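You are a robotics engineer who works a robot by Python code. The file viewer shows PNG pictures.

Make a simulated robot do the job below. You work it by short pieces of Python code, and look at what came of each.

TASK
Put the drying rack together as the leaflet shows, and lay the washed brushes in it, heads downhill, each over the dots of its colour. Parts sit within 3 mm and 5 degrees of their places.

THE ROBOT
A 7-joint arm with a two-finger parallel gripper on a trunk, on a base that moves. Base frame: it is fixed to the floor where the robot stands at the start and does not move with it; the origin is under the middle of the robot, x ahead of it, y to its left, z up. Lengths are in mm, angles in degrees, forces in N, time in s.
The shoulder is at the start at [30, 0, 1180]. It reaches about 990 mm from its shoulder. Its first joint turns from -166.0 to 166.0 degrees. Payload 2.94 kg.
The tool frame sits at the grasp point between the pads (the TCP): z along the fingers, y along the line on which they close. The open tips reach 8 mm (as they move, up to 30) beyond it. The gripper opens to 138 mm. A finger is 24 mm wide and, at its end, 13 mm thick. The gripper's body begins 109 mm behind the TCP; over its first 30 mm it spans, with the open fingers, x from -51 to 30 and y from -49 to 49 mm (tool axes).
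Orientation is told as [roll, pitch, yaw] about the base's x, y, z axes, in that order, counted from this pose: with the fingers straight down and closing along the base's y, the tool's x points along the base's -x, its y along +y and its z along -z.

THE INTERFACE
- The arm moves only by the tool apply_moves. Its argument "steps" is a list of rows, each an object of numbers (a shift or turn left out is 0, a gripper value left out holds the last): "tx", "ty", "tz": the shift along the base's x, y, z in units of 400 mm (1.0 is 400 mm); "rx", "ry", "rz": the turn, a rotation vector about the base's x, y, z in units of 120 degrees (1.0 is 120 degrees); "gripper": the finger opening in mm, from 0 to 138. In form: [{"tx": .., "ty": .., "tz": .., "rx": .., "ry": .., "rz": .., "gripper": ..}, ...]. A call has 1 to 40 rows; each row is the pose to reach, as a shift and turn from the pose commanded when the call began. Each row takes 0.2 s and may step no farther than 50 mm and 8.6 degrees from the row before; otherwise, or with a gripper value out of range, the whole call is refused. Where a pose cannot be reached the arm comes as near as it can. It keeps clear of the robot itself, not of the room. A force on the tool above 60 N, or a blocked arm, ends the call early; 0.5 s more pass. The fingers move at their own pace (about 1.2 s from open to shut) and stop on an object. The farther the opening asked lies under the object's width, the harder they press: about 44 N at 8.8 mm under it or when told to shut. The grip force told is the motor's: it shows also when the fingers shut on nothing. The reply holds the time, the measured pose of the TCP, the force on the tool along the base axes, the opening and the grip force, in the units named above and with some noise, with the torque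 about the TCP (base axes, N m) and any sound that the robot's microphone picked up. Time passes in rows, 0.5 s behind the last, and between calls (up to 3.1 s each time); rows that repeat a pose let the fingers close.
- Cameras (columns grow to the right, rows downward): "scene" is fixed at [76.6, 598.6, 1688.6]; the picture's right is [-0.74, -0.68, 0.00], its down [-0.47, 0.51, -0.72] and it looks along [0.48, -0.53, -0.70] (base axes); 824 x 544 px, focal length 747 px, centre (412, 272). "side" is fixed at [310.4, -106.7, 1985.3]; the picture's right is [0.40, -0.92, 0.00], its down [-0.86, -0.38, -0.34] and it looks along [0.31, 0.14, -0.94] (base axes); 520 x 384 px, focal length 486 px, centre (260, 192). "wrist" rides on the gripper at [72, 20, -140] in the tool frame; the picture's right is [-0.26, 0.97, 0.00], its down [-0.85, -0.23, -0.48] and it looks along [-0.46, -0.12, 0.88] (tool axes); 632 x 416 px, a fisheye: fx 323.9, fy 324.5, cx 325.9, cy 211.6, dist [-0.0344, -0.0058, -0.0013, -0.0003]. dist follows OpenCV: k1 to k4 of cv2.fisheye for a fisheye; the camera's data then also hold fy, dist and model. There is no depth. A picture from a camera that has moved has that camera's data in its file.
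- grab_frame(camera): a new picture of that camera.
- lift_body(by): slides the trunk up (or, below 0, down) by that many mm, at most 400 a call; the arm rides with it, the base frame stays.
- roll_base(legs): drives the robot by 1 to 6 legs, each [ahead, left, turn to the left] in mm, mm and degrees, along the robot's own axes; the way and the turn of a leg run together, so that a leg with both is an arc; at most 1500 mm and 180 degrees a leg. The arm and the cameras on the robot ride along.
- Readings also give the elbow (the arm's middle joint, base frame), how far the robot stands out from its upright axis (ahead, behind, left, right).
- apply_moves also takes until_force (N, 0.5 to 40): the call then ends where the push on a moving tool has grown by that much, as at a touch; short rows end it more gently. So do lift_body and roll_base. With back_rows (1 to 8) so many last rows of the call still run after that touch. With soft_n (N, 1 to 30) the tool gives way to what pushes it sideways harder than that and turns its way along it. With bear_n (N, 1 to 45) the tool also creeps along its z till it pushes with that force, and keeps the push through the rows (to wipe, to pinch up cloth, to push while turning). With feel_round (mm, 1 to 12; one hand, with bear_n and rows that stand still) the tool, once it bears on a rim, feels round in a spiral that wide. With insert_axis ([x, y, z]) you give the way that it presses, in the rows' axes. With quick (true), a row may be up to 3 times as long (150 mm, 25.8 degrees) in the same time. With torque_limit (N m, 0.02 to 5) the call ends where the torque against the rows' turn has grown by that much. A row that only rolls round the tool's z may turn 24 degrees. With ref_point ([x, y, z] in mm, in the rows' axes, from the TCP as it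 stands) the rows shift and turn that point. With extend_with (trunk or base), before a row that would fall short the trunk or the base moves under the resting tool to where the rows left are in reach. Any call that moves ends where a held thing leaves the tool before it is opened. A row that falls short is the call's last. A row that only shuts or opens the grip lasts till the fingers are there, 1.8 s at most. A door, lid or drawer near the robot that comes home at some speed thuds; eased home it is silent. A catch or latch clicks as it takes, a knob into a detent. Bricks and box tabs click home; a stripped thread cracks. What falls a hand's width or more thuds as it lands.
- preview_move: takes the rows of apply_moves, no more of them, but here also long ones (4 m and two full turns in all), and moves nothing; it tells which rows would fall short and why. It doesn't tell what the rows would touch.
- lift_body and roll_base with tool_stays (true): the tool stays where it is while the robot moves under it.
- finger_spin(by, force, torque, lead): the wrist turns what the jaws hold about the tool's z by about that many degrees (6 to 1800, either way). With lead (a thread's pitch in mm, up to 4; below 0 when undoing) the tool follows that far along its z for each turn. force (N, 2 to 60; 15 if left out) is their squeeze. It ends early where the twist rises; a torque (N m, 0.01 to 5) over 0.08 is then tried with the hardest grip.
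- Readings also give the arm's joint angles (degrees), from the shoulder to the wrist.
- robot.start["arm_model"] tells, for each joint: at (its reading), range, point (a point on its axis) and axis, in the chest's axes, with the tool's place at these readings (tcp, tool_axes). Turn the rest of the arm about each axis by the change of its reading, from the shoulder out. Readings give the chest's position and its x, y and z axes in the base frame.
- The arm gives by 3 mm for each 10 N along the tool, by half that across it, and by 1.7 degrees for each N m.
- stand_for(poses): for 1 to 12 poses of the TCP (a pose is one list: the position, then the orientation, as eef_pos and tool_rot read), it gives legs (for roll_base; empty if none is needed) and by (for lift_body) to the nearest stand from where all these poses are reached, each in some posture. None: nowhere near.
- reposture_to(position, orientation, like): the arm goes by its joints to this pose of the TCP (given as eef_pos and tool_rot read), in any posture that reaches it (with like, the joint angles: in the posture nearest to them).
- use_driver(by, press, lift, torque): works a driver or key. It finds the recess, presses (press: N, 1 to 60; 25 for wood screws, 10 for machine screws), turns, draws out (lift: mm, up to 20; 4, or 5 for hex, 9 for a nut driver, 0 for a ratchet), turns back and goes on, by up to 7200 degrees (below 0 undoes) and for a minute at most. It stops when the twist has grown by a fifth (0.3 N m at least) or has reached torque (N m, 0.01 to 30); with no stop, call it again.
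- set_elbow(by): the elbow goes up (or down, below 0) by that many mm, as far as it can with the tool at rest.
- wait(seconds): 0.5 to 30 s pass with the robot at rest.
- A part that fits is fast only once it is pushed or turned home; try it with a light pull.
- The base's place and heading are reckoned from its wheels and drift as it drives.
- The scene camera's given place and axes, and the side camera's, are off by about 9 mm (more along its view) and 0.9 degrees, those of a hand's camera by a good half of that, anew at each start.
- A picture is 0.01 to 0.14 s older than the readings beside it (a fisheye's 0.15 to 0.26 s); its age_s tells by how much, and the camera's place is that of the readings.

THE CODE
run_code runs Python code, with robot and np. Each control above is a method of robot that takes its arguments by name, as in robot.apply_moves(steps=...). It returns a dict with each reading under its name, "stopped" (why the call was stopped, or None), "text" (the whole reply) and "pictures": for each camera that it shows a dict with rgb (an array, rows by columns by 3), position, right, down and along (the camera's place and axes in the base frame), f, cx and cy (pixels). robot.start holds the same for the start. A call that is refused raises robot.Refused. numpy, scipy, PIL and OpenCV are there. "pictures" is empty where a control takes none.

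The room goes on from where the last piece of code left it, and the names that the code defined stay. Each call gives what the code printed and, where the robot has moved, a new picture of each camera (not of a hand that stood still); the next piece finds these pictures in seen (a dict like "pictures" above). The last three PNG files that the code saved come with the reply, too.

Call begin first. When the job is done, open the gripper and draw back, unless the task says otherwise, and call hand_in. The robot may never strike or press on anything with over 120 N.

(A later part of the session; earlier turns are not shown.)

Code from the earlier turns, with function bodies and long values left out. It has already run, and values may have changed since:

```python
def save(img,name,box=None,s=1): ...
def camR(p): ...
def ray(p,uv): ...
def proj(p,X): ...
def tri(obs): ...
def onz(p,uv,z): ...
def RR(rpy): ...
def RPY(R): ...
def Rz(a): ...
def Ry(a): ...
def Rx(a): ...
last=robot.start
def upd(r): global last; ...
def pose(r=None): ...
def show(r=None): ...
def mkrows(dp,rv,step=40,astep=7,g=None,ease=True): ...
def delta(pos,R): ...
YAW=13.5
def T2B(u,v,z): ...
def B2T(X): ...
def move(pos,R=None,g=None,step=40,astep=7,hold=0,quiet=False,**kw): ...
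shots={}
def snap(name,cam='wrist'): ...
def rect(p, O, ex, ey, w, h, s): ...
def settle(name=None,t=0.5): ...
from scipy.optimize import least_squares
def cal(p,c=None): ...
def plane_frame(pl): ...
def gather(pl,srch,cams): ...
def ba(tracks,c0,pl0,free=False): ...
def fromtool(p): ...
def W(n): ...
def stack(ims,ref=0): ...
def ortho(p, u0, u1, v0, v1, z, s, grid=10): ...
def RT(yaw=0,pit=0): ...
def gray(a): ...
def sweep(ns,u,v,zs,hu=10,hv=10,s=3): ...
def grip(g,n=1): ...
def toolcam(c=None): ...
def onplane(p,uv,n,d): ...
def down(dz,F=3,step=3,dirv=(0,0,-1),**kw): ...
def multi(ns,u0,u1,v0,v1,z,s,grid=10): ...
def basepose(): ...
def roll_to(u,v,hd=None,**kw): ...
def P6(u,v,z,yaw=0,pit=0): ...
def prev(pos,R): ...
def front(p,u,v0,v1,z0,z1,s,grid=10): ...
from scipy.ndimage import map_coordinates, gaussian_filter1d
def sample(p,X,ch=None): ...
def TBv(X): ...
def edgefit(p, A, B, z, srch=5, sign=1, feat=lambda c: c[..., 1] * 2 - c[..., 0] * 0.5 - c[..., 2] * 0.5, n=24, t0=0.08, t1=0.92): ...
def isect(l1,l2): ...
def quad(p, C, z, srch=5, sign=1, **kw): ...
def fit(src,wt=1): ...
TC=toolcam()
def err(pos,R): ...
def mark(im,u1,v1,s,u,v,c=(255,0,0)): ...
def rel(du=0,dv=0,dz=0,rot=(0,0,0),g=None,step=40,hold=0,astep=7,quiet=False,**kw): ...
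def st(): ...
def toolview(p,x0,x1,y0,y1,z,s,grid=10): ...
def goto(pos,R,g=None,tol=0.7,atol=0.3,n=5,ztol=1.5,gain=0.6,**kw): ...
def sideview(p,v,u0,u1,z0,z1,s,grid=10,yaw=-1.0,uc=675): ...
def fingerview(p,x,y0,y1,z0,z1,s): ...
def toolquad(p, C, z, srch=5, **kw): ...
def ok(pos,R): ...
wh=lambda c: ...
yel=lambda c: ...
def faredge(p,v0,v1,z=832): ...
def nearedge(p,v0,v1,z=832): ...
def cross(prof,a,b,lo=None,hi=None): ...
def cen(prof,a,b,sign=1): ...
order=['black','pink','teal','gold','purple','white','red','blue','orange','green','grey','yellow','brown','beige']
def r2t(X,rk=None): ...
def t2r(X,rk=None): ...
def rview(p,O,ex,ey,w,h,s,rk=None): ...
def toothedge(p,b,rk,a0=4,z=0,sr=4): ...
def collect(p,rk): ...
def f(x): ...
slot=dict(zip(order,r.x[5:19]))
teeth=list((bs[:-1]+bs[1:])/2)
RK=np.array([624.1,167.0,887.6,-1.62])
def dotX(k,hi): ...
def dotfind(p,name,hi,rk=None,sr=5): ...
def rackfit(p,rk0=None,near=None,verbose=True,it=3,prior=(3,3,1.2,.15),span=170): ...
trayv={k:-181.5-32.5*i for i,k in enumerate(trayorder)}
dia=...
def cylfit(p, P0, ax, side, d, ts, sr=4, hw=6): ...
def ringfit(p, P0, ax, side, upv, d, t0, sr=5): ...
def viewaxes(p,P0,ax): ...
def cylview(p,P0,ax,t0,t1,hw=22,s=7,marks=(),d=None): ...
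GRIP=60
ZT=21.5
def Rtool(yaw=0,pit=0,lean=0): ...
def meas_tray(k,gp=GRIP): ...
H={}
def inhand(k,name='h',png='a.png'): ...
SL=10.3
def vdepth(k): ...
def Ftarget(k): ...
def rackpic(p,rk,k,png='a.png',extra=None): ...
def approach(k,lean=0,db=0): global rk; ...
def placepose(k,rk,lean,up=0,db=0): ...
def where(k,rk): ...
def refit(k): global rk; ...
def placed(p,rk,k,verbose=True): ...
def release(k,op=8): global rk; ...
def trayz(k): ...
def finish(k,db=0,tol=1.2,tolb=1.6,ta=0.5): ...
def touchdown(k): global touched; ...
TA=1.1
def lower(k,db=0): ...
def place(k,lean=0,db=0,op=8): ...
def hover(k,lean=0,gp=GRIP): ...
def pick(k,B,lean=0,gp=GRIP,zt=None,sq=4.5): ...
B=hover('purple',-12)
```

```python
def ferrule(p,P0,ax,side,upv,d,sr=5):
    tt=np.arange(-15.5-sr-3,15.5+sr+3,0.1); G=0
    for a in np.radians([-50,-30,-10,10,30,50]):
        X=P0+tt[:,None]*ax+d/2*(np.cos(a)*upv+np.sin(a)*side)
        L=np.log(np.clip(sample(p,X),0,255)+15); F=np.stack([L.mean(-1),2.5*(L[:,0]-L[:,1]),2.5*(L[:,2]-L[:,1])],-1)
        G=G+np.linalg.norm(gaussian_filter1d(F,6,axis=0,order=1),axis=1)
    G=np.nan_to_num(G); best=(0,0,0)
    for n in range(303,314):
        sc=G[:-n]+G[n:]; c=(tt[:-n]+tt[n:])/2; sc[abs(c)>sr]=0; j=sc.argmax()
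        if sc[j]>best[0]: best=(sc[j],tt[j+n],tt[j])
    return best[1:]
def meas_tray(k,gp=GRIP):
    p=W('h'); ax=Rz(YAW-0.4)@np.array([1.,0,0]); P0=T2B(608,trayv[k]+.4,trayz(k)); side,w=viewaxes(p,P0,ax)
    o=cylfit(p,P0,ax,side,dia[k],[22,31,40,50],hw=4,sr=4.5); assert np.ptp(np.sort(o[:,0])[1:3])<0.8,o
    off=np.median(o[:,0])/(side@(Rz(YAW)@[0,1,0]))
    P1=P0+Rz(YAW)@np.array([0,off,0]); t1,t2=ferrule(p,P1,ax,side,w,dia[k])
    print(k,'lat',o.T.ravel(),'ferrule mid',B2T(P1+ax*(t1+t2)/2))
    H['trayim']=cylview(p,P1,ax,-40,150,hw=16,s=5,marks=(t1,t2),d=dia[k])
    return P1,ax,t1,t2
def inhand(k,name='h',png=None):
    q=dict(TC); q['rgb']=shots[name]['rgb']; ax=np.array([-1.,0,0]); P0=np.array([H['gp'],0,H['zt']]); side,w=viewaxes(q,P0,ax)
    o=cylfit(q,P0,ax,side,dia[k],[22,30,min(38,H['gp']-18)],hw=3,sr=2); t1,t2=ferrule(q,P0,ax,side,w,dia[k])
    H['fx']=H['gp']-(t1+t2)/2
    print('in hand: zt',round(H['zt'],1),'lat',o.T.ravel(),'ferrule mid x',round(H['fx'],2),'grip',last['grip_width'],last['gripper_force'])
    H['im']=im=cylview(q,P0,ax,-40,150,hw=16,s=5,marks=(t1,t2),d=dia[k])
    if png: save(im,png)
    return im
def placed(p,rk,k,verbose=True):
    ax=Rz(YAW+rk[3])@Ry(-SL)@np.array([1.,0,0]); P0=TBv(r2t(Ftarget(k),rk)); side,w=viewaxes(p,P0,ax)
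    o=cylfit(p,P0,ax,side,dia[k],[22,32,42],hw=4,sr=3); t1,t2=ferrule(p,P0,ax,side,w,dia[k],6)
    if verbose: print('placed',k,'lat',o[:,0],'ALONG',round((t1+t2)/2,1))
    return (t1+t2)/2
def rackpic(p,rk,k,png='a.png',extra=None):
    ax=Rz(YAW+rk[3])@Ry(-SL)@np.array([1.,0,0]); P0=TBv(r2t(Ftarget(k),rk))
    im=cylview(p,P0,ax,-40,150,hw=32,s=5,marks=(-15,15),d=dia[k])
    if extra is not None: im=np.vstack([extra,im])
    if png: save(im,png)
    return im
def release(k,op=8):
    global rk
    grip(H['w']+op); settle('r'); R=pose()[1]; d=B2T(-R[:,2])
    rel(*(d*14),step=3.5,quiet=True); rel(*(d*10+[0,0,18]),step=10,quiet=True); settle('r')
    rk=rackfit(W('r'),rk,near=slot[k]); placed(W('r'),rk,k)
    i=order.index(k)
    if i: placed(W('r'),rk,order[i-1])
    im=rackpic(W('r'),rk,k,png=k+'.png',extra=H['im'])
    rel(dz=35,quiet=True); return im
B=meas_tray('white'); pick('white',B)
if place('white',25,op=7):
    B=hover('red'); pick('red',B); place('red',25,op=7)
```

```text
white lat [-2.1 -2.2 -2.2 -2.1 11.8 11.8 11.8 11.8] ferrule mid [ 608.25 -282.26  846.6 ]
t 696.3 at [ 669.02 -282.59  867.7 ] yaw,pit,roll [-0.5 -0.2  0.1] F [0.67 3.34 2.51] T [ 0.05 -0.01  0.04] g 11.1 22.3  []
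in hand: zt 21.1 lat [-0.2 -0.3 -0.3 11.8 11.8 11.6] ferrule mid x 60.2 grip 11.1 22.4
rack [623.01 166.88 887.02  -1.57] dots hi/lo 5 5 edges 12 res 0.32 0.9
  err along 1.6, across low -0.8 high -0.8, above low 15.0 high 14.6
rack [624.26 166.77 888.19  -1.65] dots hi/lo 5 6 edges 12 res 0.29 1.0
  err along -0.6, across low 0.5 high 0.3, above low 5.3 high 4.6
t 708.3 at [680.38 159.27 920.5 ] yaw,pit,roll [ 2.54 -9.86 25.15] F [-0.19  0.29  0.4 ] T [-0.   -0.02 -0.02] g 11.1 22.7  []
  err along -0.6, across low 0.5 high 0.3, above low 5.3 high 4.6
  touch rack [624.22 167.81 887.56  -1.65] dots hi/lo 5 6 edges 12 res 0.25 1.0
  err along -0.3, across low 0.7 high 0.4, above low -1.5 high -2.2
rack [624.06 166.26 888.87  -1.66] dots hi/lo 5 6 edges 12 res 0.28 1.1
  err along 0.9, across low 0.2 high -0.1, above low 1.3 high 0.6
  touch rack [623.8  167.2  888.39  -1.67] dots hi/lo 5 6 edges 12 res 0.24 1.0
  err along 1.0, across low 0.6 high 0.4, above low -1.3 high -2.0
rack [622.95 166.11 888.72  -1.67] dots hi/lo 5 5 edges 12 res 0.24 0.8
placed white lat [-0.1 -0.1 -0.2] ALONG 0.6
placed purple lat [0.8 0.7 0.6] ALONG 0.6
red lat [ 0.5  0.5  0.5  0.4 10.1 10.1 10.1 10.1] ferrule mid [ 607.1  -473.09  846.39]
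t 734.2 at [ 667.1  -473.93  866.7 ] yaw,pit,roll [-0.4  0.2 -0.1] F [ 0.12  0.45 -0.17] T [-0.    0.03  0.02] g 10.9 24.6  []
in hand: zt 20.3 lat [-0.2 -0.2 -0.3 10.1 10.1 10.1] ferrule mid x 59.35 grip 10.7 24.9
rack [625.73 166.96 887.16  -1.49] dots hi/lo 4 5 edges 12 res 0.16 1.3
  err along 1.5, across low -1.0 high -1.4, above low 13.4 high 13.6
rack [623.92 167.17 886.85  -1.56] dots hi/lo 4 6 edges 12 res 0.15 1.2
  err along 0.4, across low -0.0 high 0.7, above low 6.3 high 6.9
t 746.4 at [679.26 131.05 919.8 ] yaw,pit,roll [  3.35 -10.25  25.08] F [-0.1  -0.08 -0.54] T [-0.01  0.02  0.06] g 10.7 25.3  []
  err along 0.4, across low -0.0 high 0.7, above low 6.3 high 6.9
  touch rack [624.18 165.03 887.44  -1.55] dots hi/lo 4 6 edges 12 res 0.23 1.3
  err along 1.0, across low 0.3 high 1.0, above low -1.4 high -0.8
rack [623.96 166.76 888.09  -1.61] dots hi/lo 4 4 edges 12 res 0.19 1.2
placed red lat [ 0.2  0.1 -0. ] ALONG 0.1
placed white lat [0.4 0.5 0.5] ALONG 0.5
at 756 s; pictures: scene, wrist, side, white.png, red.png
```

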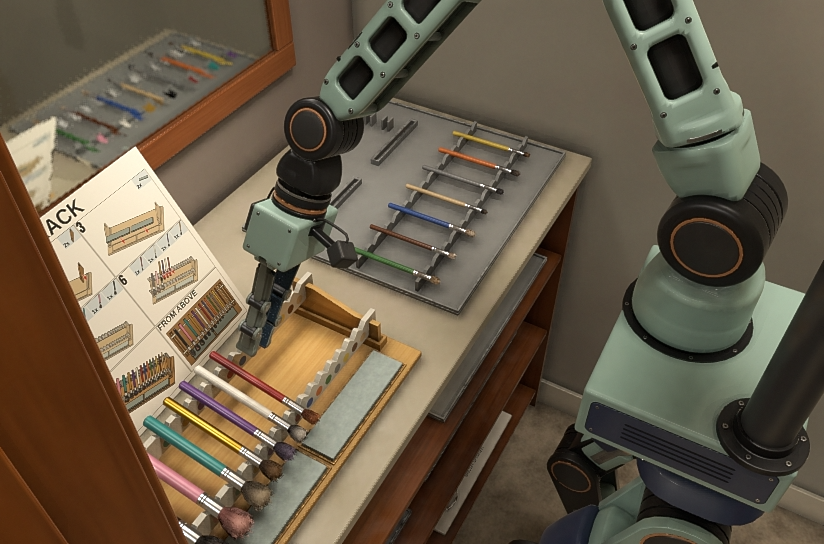

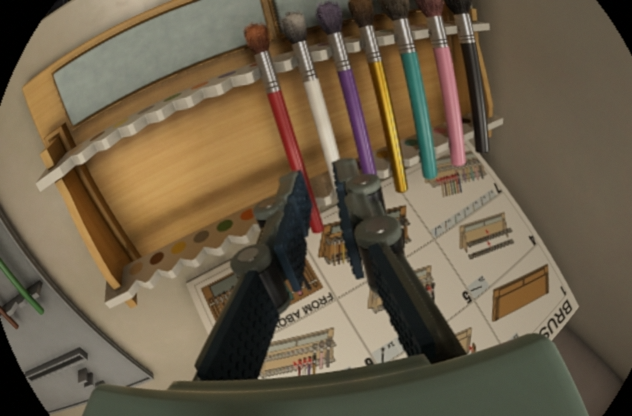

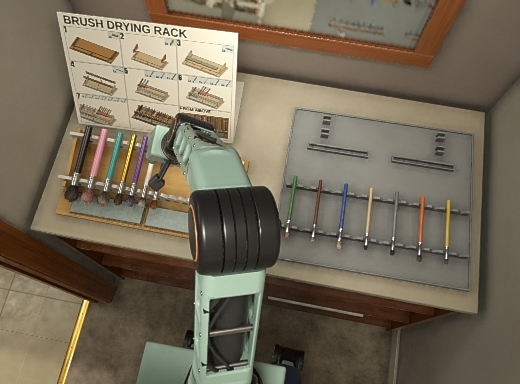

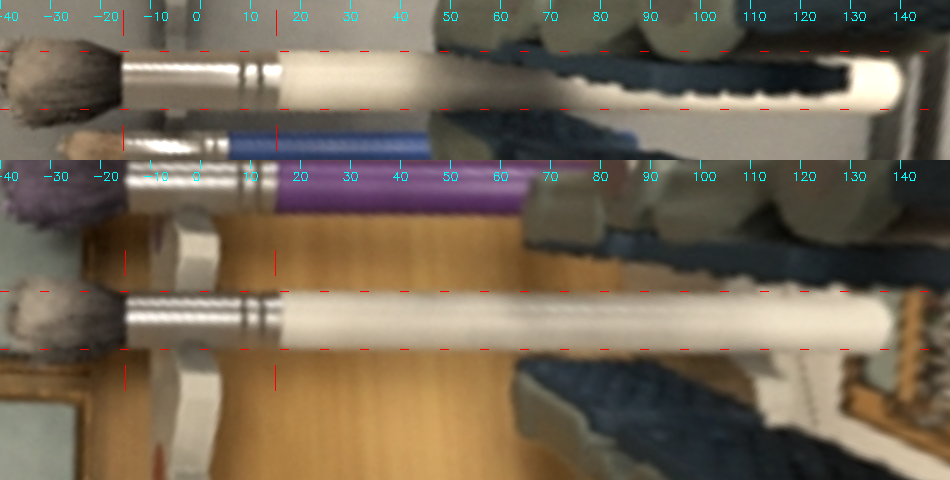

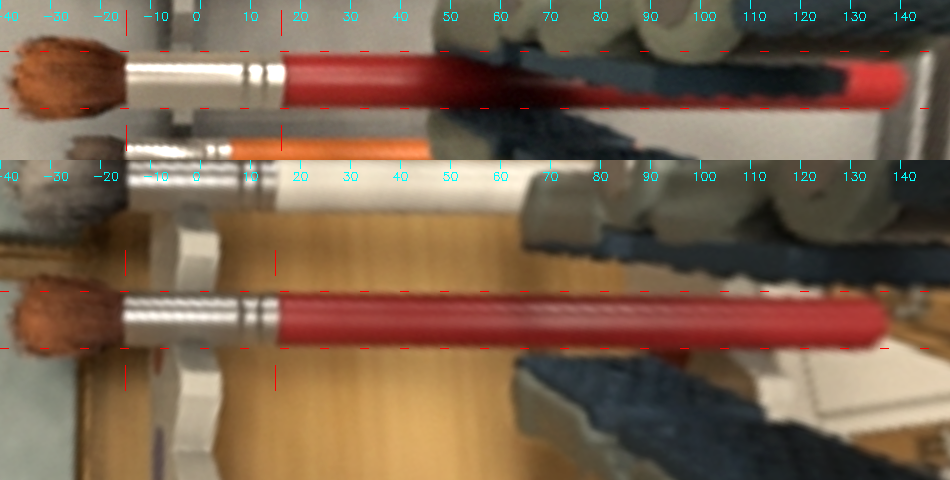

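```python
dia.update(red=10.6,blue=9.3,orange=8.8,green=8.7,grey=8.4,yellow=8.3,brown=7.9,beige=7.6)
trayv.update(green=-184,brown=-249,blue=-314,beige=-377,grey=-441,orange=-505.5)
B=hover('blue'); pick('blue',B); place('blue',36,op=6)
```

```text
blue lat [-0.4 -0.4 -0.3 -0.3  8.9  8.9  8.7  8.5] ferrule mid [ 607.55 -313.95  844.98]
t 767.6 at [ 666.56 -315.11  867.3 ] yaw,pit,roll [-0.5  0.1  0.2] F [0.19 2.01 0.8 ] T [ 0.06 -0.04  0.04] g 9.2 15.0  []
in hand: zt 22.3 lat [-0.2 -0.3 -0.3  8.7  8.7  8.7] ferrule mid x 59.05 grip 9.2 15.2
rack [624.71 166.24 888.14  -1.5 ] dots hi/lo 3 5 edges 13 res 0.23 0.8
  err along 0.4, across low -0.7 high -0.6, above low 12.5 high 12.2
rack [624.77 165.52 887.65  -1.52] dots hi/lo 2 5 edges 13 res 0.16 0.9
  err along 0.9, across low -0.1 high -0.2, above low 5.9 high 4.9
t 778.9 at [679.97  98.9  920.1 ] yaw,pit,roll [ 4.52 -8.98 36.51] F [-0.29  0.45 -0.22] T [-0.01  0.   -0.01] g 9.2 14.6  []
  err along 0.9, across low -0.1 high -0.2, above low 5.9 high 4.9
  touch rack [624.   165.66 887.65  -1.55] dots hi/lo 2 5 edges 13 res 0.22 1.2
  err along 0.9, across low 1.4 high 1.4, above low -0.5 high -1.5
rack [624.64 165.77 888.09  -1.56] dots hi/lo 2 4 edges 13 res 0.2 0.7
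placed blue lat [1.  0.8 0.7] ALONG 0.1
placed red lat [0.9 0.8 0.7] ALONG 0.1
at 788 s; pictures: scene, wrist, side, blue.png
```

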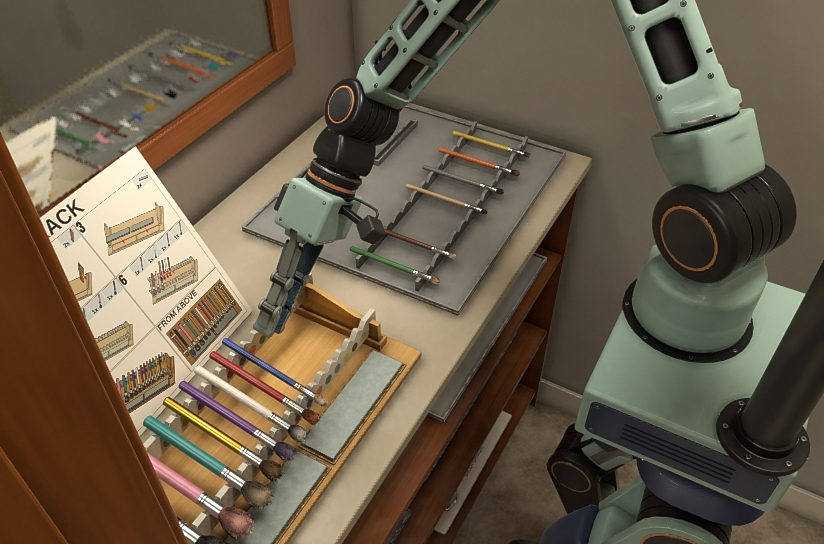

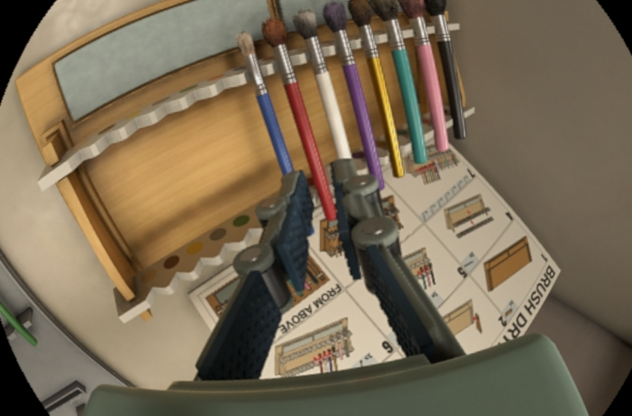

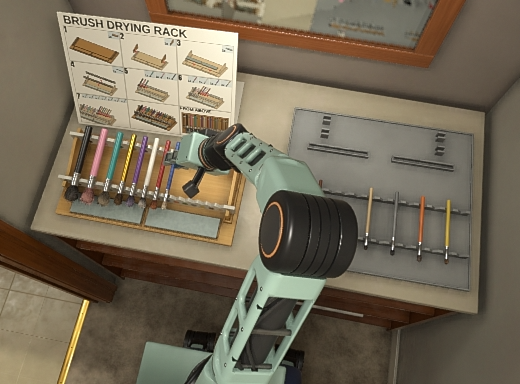

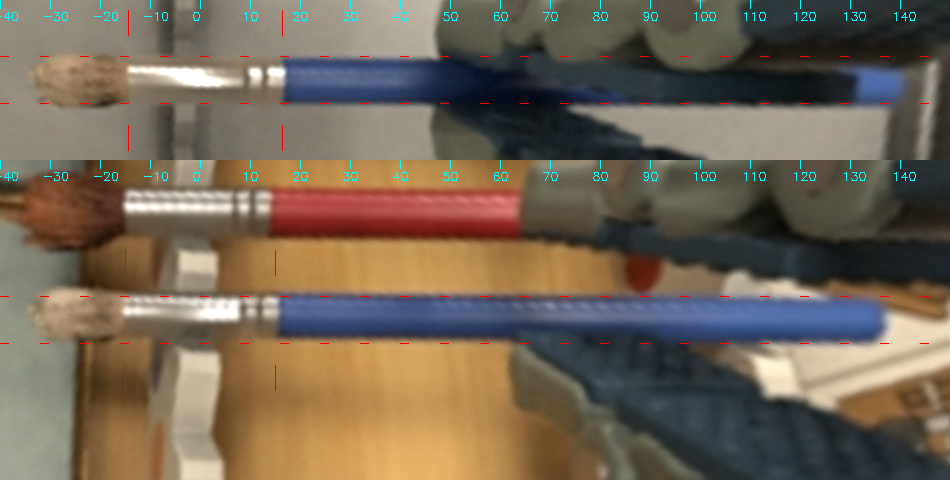

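```python
move(T2B(660,-110,985),Rtool(),g=110,quiet=True,step=45)
def closeup(p,X,w=60,s=8,upv=(1,0,0)):
    X=np.asarray(X,float); d=X-p['position']; d/=np.linalg.norm(d); upv=Rz(YAW)@np.array(upv,float); ey=-(upv-d*(upv@d)); ey/=np.linalg.norm(ey); ex=np.cross(ey,d)
    im=rect(p,X-ex*w/4-ey*w/2,ex,ey,w/2,w,s); return np.clip(im*(120/np.percentile(im,70)),0,255).astype(np.uint8)
rows=[]
for n,pos,R in [('Q0',(640,-310,895),Rtool(0,0,0)),('Q1',(610,-310,900),Rtool(0,-50,0))]:
    assert ok(T2B(*pos),R)
    move(T2B(pos[0],pos[1],960),R,quiet=True); move(T2B(*pos),R,quiet=True,step=20); settle(n)
    rows.append(np.hstack([closeup(W(n),T2B(598,trayv[k],844.5),56,7) for k in ['green','brown','beige','grey','orange','yellow']]))
    rel(dz=60,quiet=True)
save(np.vstack(rows),'a.png')
```

```text
at 801 s; pictures: scene, wrist, side, a.png
```

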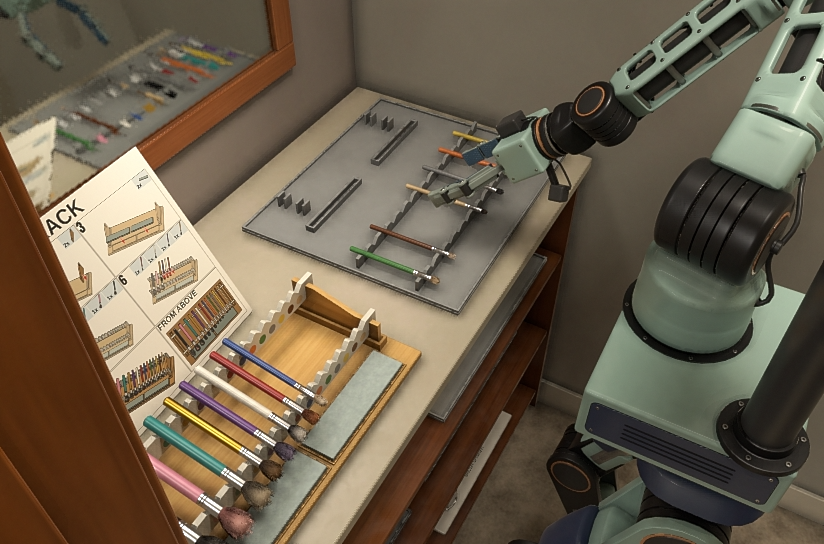

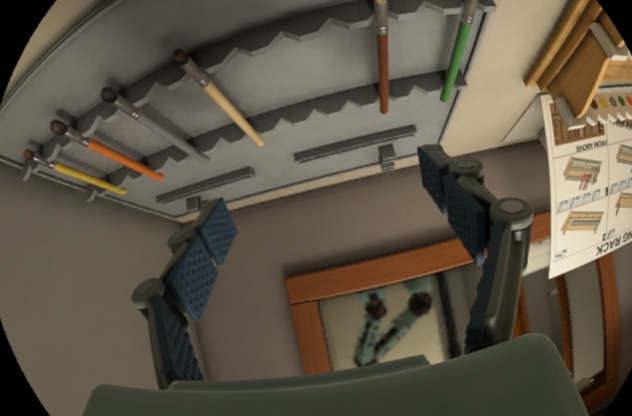

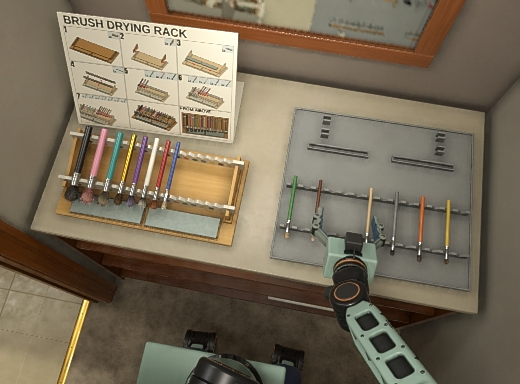

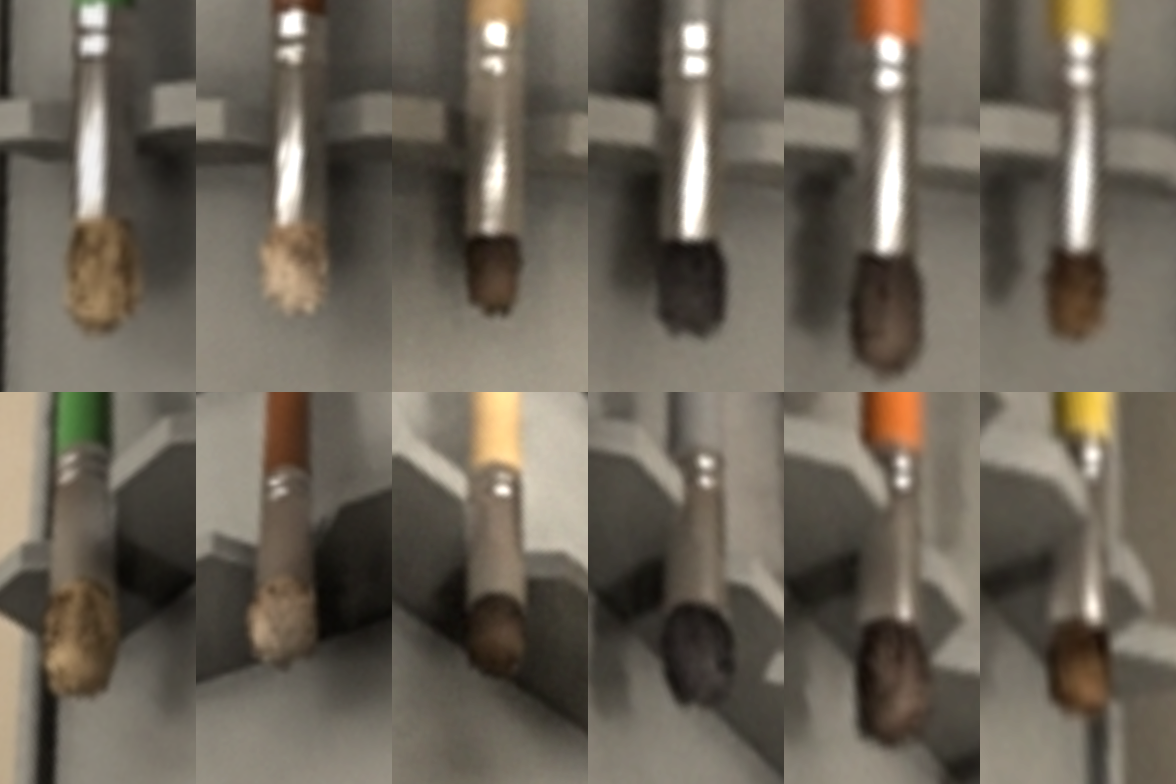

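```python
move(T2B(660,-380,960),Rtool(),g=18,quiet=True)
B=hover('orange'); pick('orange',B)
if place('orange',36,op=6):
    B=hover('green'); pick('green',B); place('green',36,op=6)
```

```text
orange lat [0.4 0.4 0.3 0.3 8.8 8.8 8.6 8.2] ferrule mid [ 606.15 -504.73  844.62]
t 812.9 at [ 666.99 -506.5   866.6 ] yaw,pit,roll [-0.3 -0.4  0.1] F [-0.04 -0.24 -0.18] T [-0.02  0.    0.01] g 8.9 17.4  []
in hand: zt 22.0 lat [-0.1 -0.2 -0.2  8.6  8.4  8.4] ferrule mid x 59.55 grip 8.9 17.3
rack [623.84 165.75 887.79  -1.51] dots hi/lo 2 5 edges 11 res 0.33 1.4
  err along -0.8, across low 1.0 high 0.9, above low 13.7 high 13.7
rack [623.48 166.01 887.03  -1.4 ] dots hi/lo 2 4 edges 12 res 0.33 3.8
  err along -0.1, across low 0.1 high 0.0, above low 5.7 high 5.9
t 825.1 at [677.48  78.21 919.4 ] yaw,pit,roll [ 4.9  -9.44 36.16] F [-0.34 -0.32  0.01] T [ 0.01 -0.02 -0.01] g 8.9 17.0  []
  err along -0.1, across low 0.1 high 0.0, above low 5.7 high 5.9
  touch rack [625.1  165.82 887.01  -1.51] dots hi/lo 1 4 edges 12 res 0.24 1.2
  err along 0.8, across low 0.1 high 0.0, above low 0.3 high 0.4
rack [624.28 166.14 887.28  -1.57] dots hi/lo 1 3 edges 12 res 0.12 0.4
placed orange lat [1.  1.  0.9] ALONG 0.3
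placed blue lat [1.3 1.2 1.2] ALONG 0.1
green lat [-2.4 -2.4 -2.4 -2.4  8.5  8.5  8.3  8.1] ferrule mid [ 608.6  -186.02  844.55]
t 844.2 at [ 668.21 -186.55  867.3 ] yaw,pit,roll [ 0.   0.2 -0.1] F [-0.16  2.67  0.64] T [0.03 0.02 0.03] g 8.5 17.0  []
in hand: zt 22.7 lat [-0.3 -0.4 -0.4  8.5  8.3  8.3] ferrule mid x 60.6 grip 8.5 17.2
rack [624.24 164.8  886.44  -1.5 ] dots hi/lo 1 3 edges 10 res 0.29 1.0
  err along -1.2, across low 1.1 high 0.9, above low 13.2 high 13.2
rack [625.04 165.34 886.72  -1.48] dots hi/lo 1 2 edges 11 res 0.26 1.5
  err along -0.8, across low 0.1 high -0.0, above low 5.9 high 5.9
t 855.1 at [678.64  55.2  919.9 ] yaw,pit,roll [ 4.79 -9.4  36.34] F [0.39 0.08 0.05] T [ 0.04  0.04 -0.02] g 8.5 17.5  []
  err along -0.8, across low 0.1 high -0.0, above low 5.9 high 5.9
  touch rack [624.55 164.95 887.21  -1.49] dots hi/lo 0 2 edges 11 res 0.16 0.4
  err along 0.4, across low -0.0 high 0.0, above low 0.3 high 0.1
rack [624.24 166.51 887.19  -1.42] dots hi/lo 0 1 edges 11 res 0.03 0.5
placed green lat [0.7 0.6 0.5] ALONG -0.6
placed orange lat [0.7 0.5 0.5] ALONG 0.3
at 864 s; pictures: scene, wrist, side, orange.png, green.png
```

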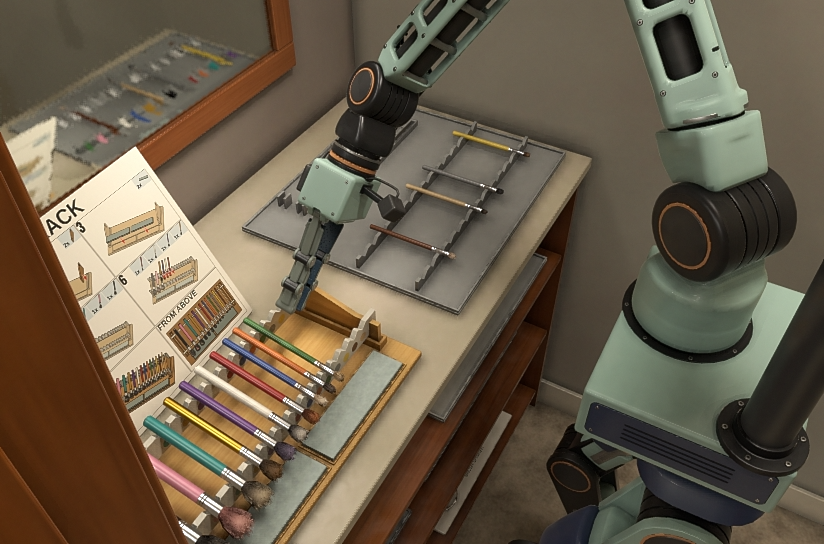

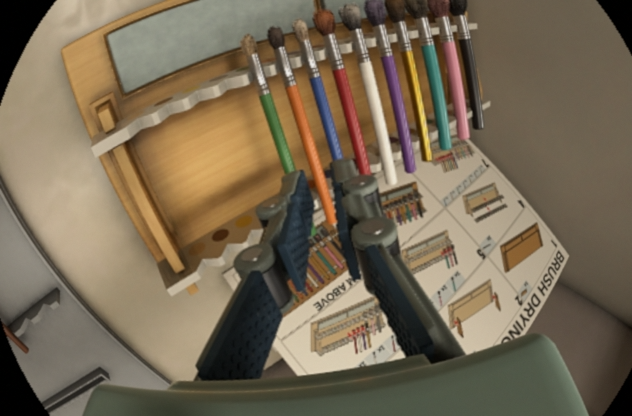

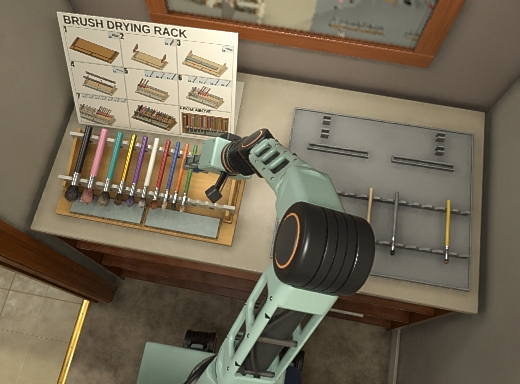

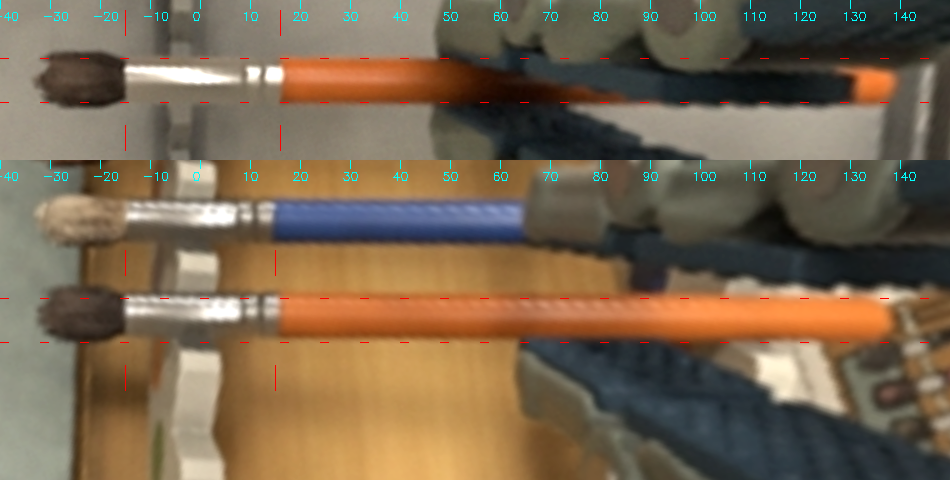

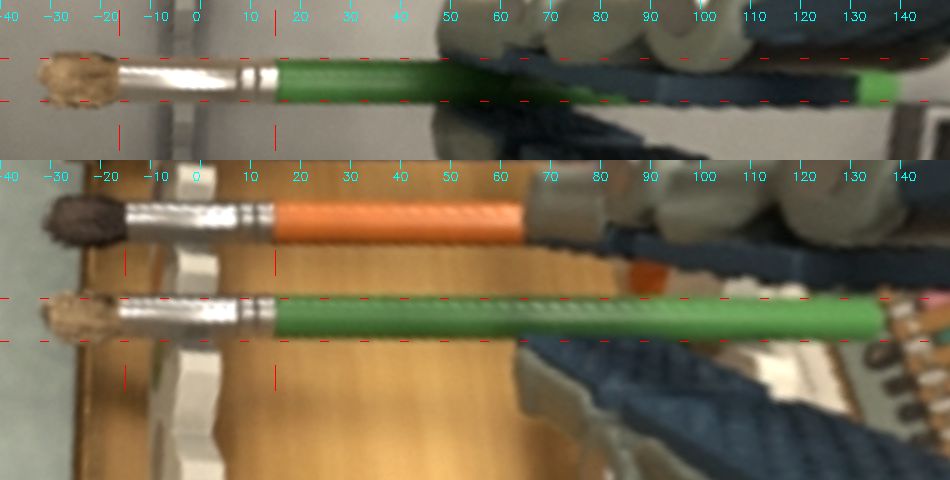

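```python
done=order[:10]
def endedge(p,rk,sr=3.5):
    ss=np.arange(-sr-1.5,sr+1.5,0.1); X=np.stack([0*ss,-218.2+ss,0*ss],-1)
    c=np.mean([sample(p,TBv(r2t(X+[d,0,0],rk))) for d in(-2,-1,0,1,2)],0)
    if np.isnan(c).any(): return None
    L=np.log(np.clip(c,0,255)+8); F=np.stack([L.mean(-1),2*(L[:,0]-L[:,2])],-1); g=np.linalg.norm(gaussian_filter1d(F,5,axis=0,order=1),axis=1)
    k=15+g[15:-15].argmax()
    return ss[k] if g[k]>0.006 else None
def rackfit(p,rk0=None,near=None,verbose=True,it=3,prior=(3,2.5,1.0,.12),span=170):
    rk0=RK.copy() if rk0 is None else np.array(rk0); rk0[2:]=RK[2:]; rk=rk0.copy()
    for i in range(it):
        D=[];E=[];C=[];N=None
        for k in order:
            if (near is not None and abs(slot[k]-near)>span): continue
            for hi in(0,1):
                d=dotfind(p,k,hi,rk,5 if i==0 else 3.5)
                if d is not None and d[2]>(5 if hi else 3.5) and k not in done:
                    X=dotX(k,hi); D.append((X,proj(p,TBv(r2t(X+[0,d[0],d[1]],rk))),hi))
            if k in done and k!='grey' and (near is None or abs(slot[k]-near)<100):
                ax=Rz(YAW+rk[3])@Ry(-SL)@np.array([1.,0,0]); F=Ftarget(k)+[0,0,-1.0]; P0=TBv(r2t(F,rk)); side,w=viewaxes(p,P0,ax)
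                o=cylfit(p,P0,ax,side,dia[k],[24,34],hw=4,sr=3.5)
                if abs(o[0,0]-o[1,0])<0.5: C.append((F+29*np.array([.984,0,.179]),P0+ax*29+side*o[:,0].mean(),side))
        for b in teeth+[-200]:
            if near is not None and abs(b-near)>span: continue
            e=toothedge(p,b,rk)
            if e is not None: E.append(ray(p,proj(p,TBv(r2t([4+e,b,0],rk)))))
        e=endedge(p,rk)
        if e is not None: N=ray(p,proj(p,TBv(r2t([0,-218.2+e,0],rk))))
        def f(x):
            out=[(x-rk0)/np.array(prior)]
            for X,uv,hi in D: out.append((proj(p,TBv(r2t(X,x)))-uv)/0.35)
            for o,d in E:
                Y=o+d*(x[2]-o[2])/d[2]; out.append([(t2r(B2T(Y),x)[0]-4.5)/0.3])
            for F,Y,side in C: out.append([(TBv(r2t(F,x))-Y)@side/0.5])
            if N is not None:
                o,d=N; Y=o+d*(x[2]-o[2])/d[2]; out.append([(t2r(B2T(Y),x)[1]+218.2)/0.5])
            return np.concatenate(out)
        r=least_squares(f,rk,loss='soft_l1'); r=least_squares(f,r.x,loss='cauchy',f_scale=1.5); rk=r.x
    if verbose: print('rack',rk,'dots',len(D),'edges',len(E),'cyl',len(C),'end',N is not None,'last res',r.fun[-len(C)-1:].round(1))
    return rk
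RK=np.array([624.3,166.0,887.4,-1.55])
rackfit(W('h'),near=slot['green']); done=order[:10]; rackfit(W('r'),near=slot['green']);
```

```text
rack [623.82 164.66 889.89  -1.47] dots 2 edges 11 cyl 5 end True last res [-1.1 -0.6 -1.4 -0.1  1.1  0.6]
rack [623.6  166.26 890.03  -1.44] dots 1 edges 11 cyl 5 end True last res [-0.8 -0.2 -0.9  0.5  0.1  0.6]
at 864 s; pictures: none, as the robot has not moved
```

```python
def vdepth(k): return 11.5 if order.index(k)<3 else 10.7 if order.index(k)<7 else 7.6
def place(k,lean=0,db=0,op=8):
    approach(k,lean,db); good=finish(k,db,tol=1.15,ta=TA,tolb=1.4)
    if good: release(k,op); done.append(k)
    else: print('NOT RELEASED'); rackpic(W('h'),rk,k,png='b.png')
    return good
rackfit(W('r'),near=slot['green'])
B=hover('grey'); pick('grey',B)
if place('grey',36,op=6):
    B=hover('yellow',-6); pick('yellow',B,-6); place('yellow',36,op=6)
```

```text
rack [623.88 166.32 888.95  -1.44] dots 1 edges 11 cyl 5 end True last res [-1.2 -0.5 -0.5  0.9  0.4  0.2]
Traceback (most recent call last):
  File "code83", line 8, in <module>
    B=hover('grey'); pick('grey',B)
  File "code76", line 7, in hover
    return meas_tray(k,gp)
  File "code78", line 14, in meas_tray
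    o=cylfit(p,P0,ax,side,dia[k],[22,31,40,50],hw=4,sr=4.5); assert np.ptp(np.sort(o[:,0])[1:3])<0.8,o
                                                                    ^^^^^^^^^^^^^^^^^^^^^^^^^^^^^^^^
AssertionError: [[-1.1  7.2]
 [-1.1  7.2]
 [ 4.2  9.8]
 [-0.   7.8]]
at 871 s; pictures: scene, wrist, side
```

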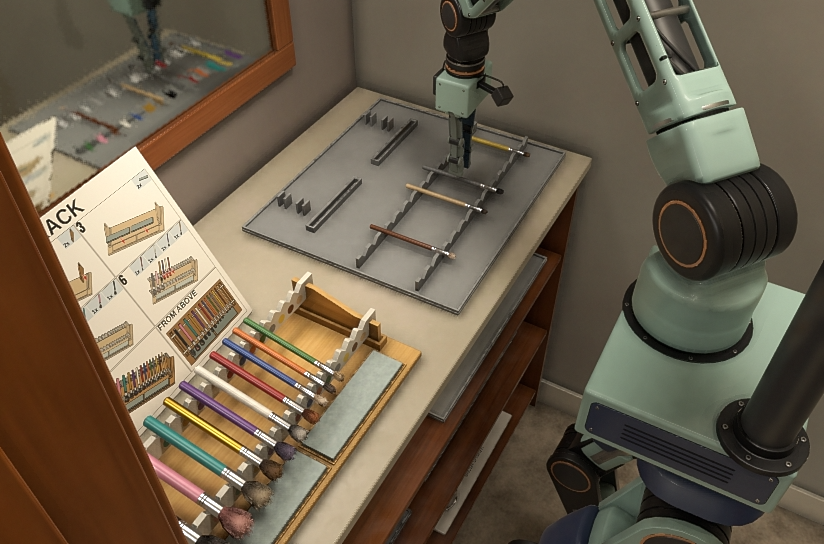

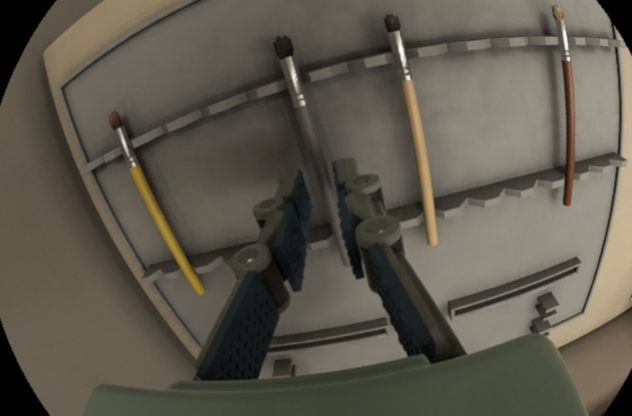

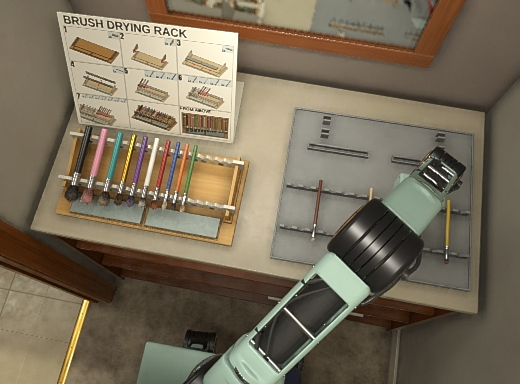

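```python
k='grey'; p=W('h'); ax=Rz(YAW-0.4)@np.array([1.,0,0]); P0=T2B(608,trayv[k]+.4,trayz(k)); side,w=viewaxes(p,P0,ax)
o=cylfit(p,P0,ax,side,9.3,[-21,-22],hw=2,sr=4.5); print(o)
P1=P0+Rz(YAW)@np.array([0,o[:,0].mean(),0]); t1,t2=ferrule(p,P1,ax,side,w,dia[k]); print(t1,t2,B2T(P1)); st()
save(cylview(p,P1,ax,-40,150,hw=16,s=6,marks=(t1,t2),d=dia[k]),'a.png'); B=(P1,ax,t1,t2)
```

```text
[[-0.  10.1]
 [-0.  10.1]]
15.000000000000547 -15.79999999999989 [ 608.   -440.6   844.34]
t 870.5 at [ 666.42 -440.34  894.3 ] yaw,pit,roll [-0.3  0.1  0. ] F [0.07 0.21 0.03] T [-0.02 -0.04  0.  ] g 17.8 0.2  []
at 871 s; pictures: a.png
```

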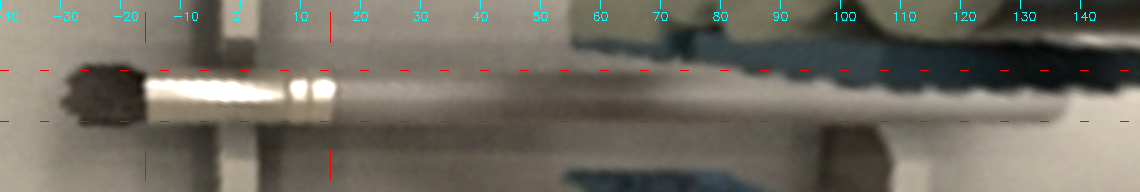

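```python
pick('grey',B)
if place('grey',36,op=6):
    B=hover('yellow',-6); pick('yellow',B,-6); place('yellow',36,op=6)
```

```text
t 875.1 at [ 667.08 -441.01  865.5 ] yaw,pit,roll [-0.2 -0.3  0.1] F [-0.06 -2.21  1.01] T [-0.07  0.03  0.07] g 8.3 17.1  []
in hand: zt 21.2 lat [-0.2 -0.2 -0.3  8.6  8.6  8.4] ferrule mid x 59.9 grip 8.3 17.1
rack [624.8  164.57 889.15  -1.51] dots 2 edges 10 cyl 4 end True last res [-0.9 -1.   0.2 -0.3  0.3]
  err along 0.3, across low 0.8 high 0.7, above low 13.0 high 12.8
rack [624.14 165.86 889.39  -1.49] dots 2 edges 11 cyl 4 end True last res [-1.  -0.9  0.2 -0.1  0.2]
  err along 0.2, across low -0.3 high -0.4, above low 6.3 high 6.1
t 887.0 at [677.74  34.33 922.7 ] yaw,pit,roll [ 4.68 -9.34 36.03] F [-0.05 -0.05 -0.3 ] T [-0.    0.03  0.04] g 8.3 16.9  []
  err along 0.2, across low -0.3 high -0.4, above low 6.3 high 6.1
  touch rack [625.17 164.87 889.26  -1.47] dots 2 edges 11 cyl 4 end True last res [-1.  -1.   0.1 -0.2  0.3]
  err along 0.8, across low 0.6 high 0.6, above low -2.6 high -2.6
rack [623.98 165.37 889.44  -1.5 ] dots 1 edges 11 cyl 4 end True last res [-0.6 -0.7  0.4  0.2 -0.4]
placed grey lat [-0.4 -0.4 -0.5] ALONG 0.1
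placed green lat [-0.6 -0.6 -0.7] ALONG -1.0
yellow lat [0.9 0.9 0.9 0.9 8.3 8.3 8.1 7.7] ferrule mid [ 607.2  -568.67  844.27]
t 910.8 at [ 667.75 -566.74  866.1 ] yaw,pit,roll [-0.28  0.23 -5.9 ] F [ 0.14 -1.82  1.22] T [-0.05  0.05  0.08] g 8.0 17.0  []
in hand: zt 22.0 lat [-0.1 -0.2 -0.2  7.9  7.9  7.7] ferrule mid x 60.75 grip 8.0 17.5
rack [624.34 165.38 889.88  -1.46] dots 1 edges 9 cyl 3 end True last res [-0.7  0.2 -0.  -0.4]
  err along -0.4, across low 1.4 high 1.4, above low 11.4 high 11.5
rack [624.   164.9  889.31  -1.37] dots 1 edges 10 cyl 3 end True last res [-0.9  0.1 -0.  -0.4]
  err along 0.1, across low 0.5 high 0.3, above low 6.2 high 5.9
t 923.5 at [678.    11.85 923.1 ] yaw,pit,roll [ 4.84 -9.24 36.55] F [-0.11 -0.23 -0.17] T [-0.01  0.    0.03] g 8.0 16.9  []
  err along 0.1, across low 0.5 high 0.3, above low 6.2 high 5.9
  touch rack [624.27 164.47 889.26  -1.59] dots 1 edges 10 cyl 3 end True last res [-0.9  0.1 -0.  -0.2]
  err along 0.8, across low 0.5 high 0.5, above low -2.6 high -3.2
rack [624.57 164.87 889.02  -1.57] dots 1 edges 10 cyl 3 end True last res [-0.9  0.1  0.2 -2.8]
placed yellow lat [-0.2 -0.2 -0.3] ALONG -0.3
placed grey lat [-0.3 -0.4 -0.5] ALONG -0.0
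at 934 s; pictures: scene, wrist, side, grey.png, yellow.png
```

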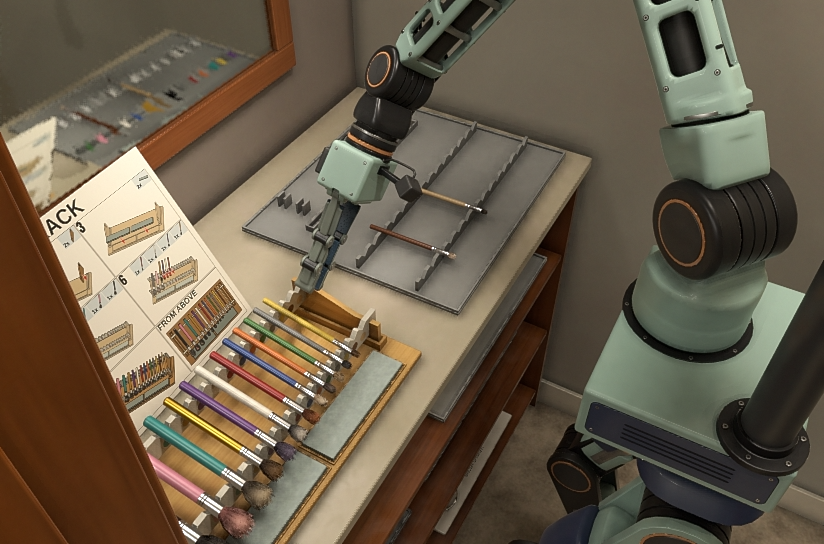

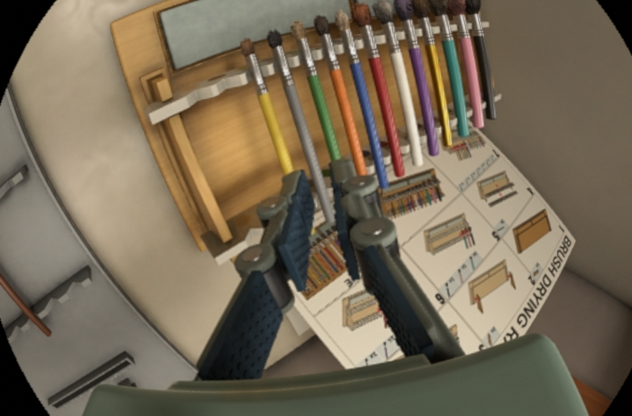

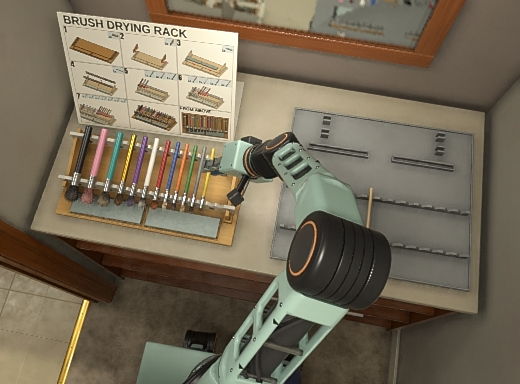

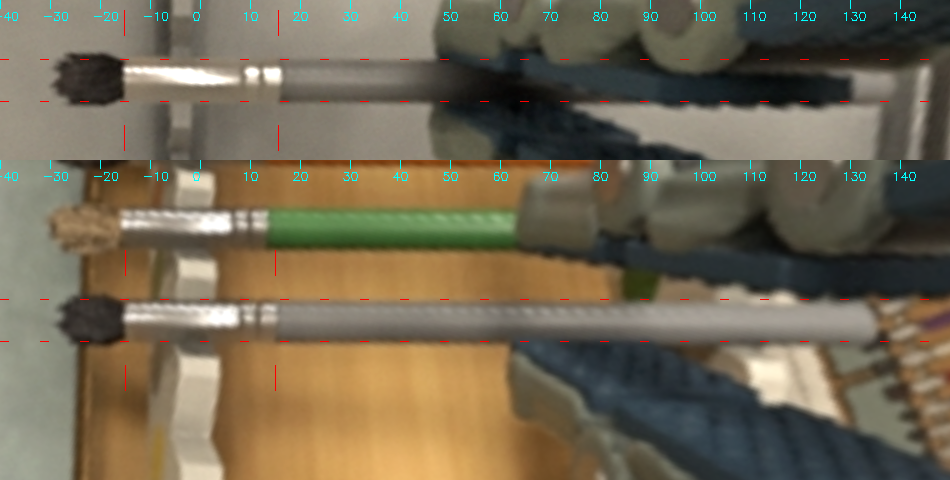

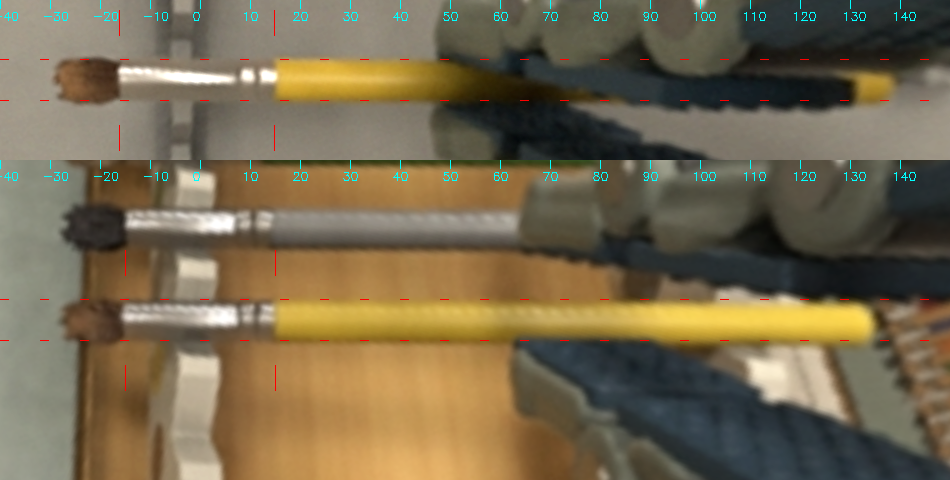

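```python
RK=np.array([624.3,165.2,888.3,-1.52])
def vdepth(k): return 11.5 if order.index(k)<3 else 10.7 if order.index(k)<7 else 8.6
B=hover('brown',gp=50); pick('brown',B,gp=50)
if place('brown',36,op=6):
    B=hover('beige',gp=33); pick('beige',B,gp=33,zt=22.7); save(H['im'],'a.png')
```

```text
brown lat [-0.  -0.  -0.  -0.   7.5  7.3  7.3  7.1] ferrule mid [ 608.25 -248.6   843.99]
t 944.5 at [ 658.1  -249.22  865.  ] yaw,pit,roll [-0.5  0.2  0.3] F [-0.05 -0.12 -0.23] T [-0.04 -0.    0.  ] g 7.8 35.8  []
in hand: zt 21.0 lat [-0.2 -0.2 -0.2  7.5  7.3  7.3] ferrule mid x 49.4 grip 7.8 36.7
rack [624.16 163.72 889.82  -1.46] dots 1 edges 8 cyl 3 end True last res [-0.3 -0.3 -0.6 -3.1]
  err along 0.7, across low 0.4 high 0.8, above low 11.6 high 11.7
rack [623.88 163.67 889.97  -1.46] dots 1 edges 9 cyl 3 end True last res [-0.3 -0.3 -0.4 -2.9]
  err along 0.4, across low 0.8 high 1.2, above low 5.4 high 5.6
t 955.4 at [666.32  -9.82 919.2 ] yaw,pit,roll [ 5.04 -9.33 36.08] F [ 0.15 -0.2  -0.13] T [-0.03  0.02 -0.01] g 7.8 36.9  []
  err along 0.4, across low 0.8 high 1.2, above low 5.4 high 5.6
  touch rack [623.47 163.61 889.83  -1.44] dots 1 edges 9 cyl 3 end True last res [-0.3 -0.3 -0.2 -3.6]
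  err along 0.6, across low -0.0 high 0.3, above low -2.0 high -2.0
rack [624.15 163.88 890.12  -1.45] dots 0 edges 9 cyl 3 end True last res [-0.3 -0.2 -0.3 -0.6]
placed brown lat [-0.  -0.  -0.6] ALONG -1.5
placed yellow lat [-0.3 -0.4 -0.6] ALONG -0.2
Traceback (most recent call last):
  File "code86", line 5, in <module>
    B=hover('beige',gp=33); pick('beige',B,gp=33,zt=22.7); save(H['im'],'a.png')
  File "code76", line 7, in hover
    return meas_tray(k,gp)
  File "code78", line 14, in meas_tray
    o=cylfit(p,P0,ax,side,dia[k],[22,31,40,50],hw=4,sr=4.5); assert np.ptp(np.sort(o[:,0])[1:3])<0.8,o
                                                                    ^^^^^^^^^^^^^^^^^^^^^^^^^^^^^^^^
AssertionError: [[-0.5  8. ]
 [-0.5  7.8]
 [ 3.1  9.2]
 [ 2.6  8.4]]
at 971 s; pictures: scene, wrist, side, brown.png
```

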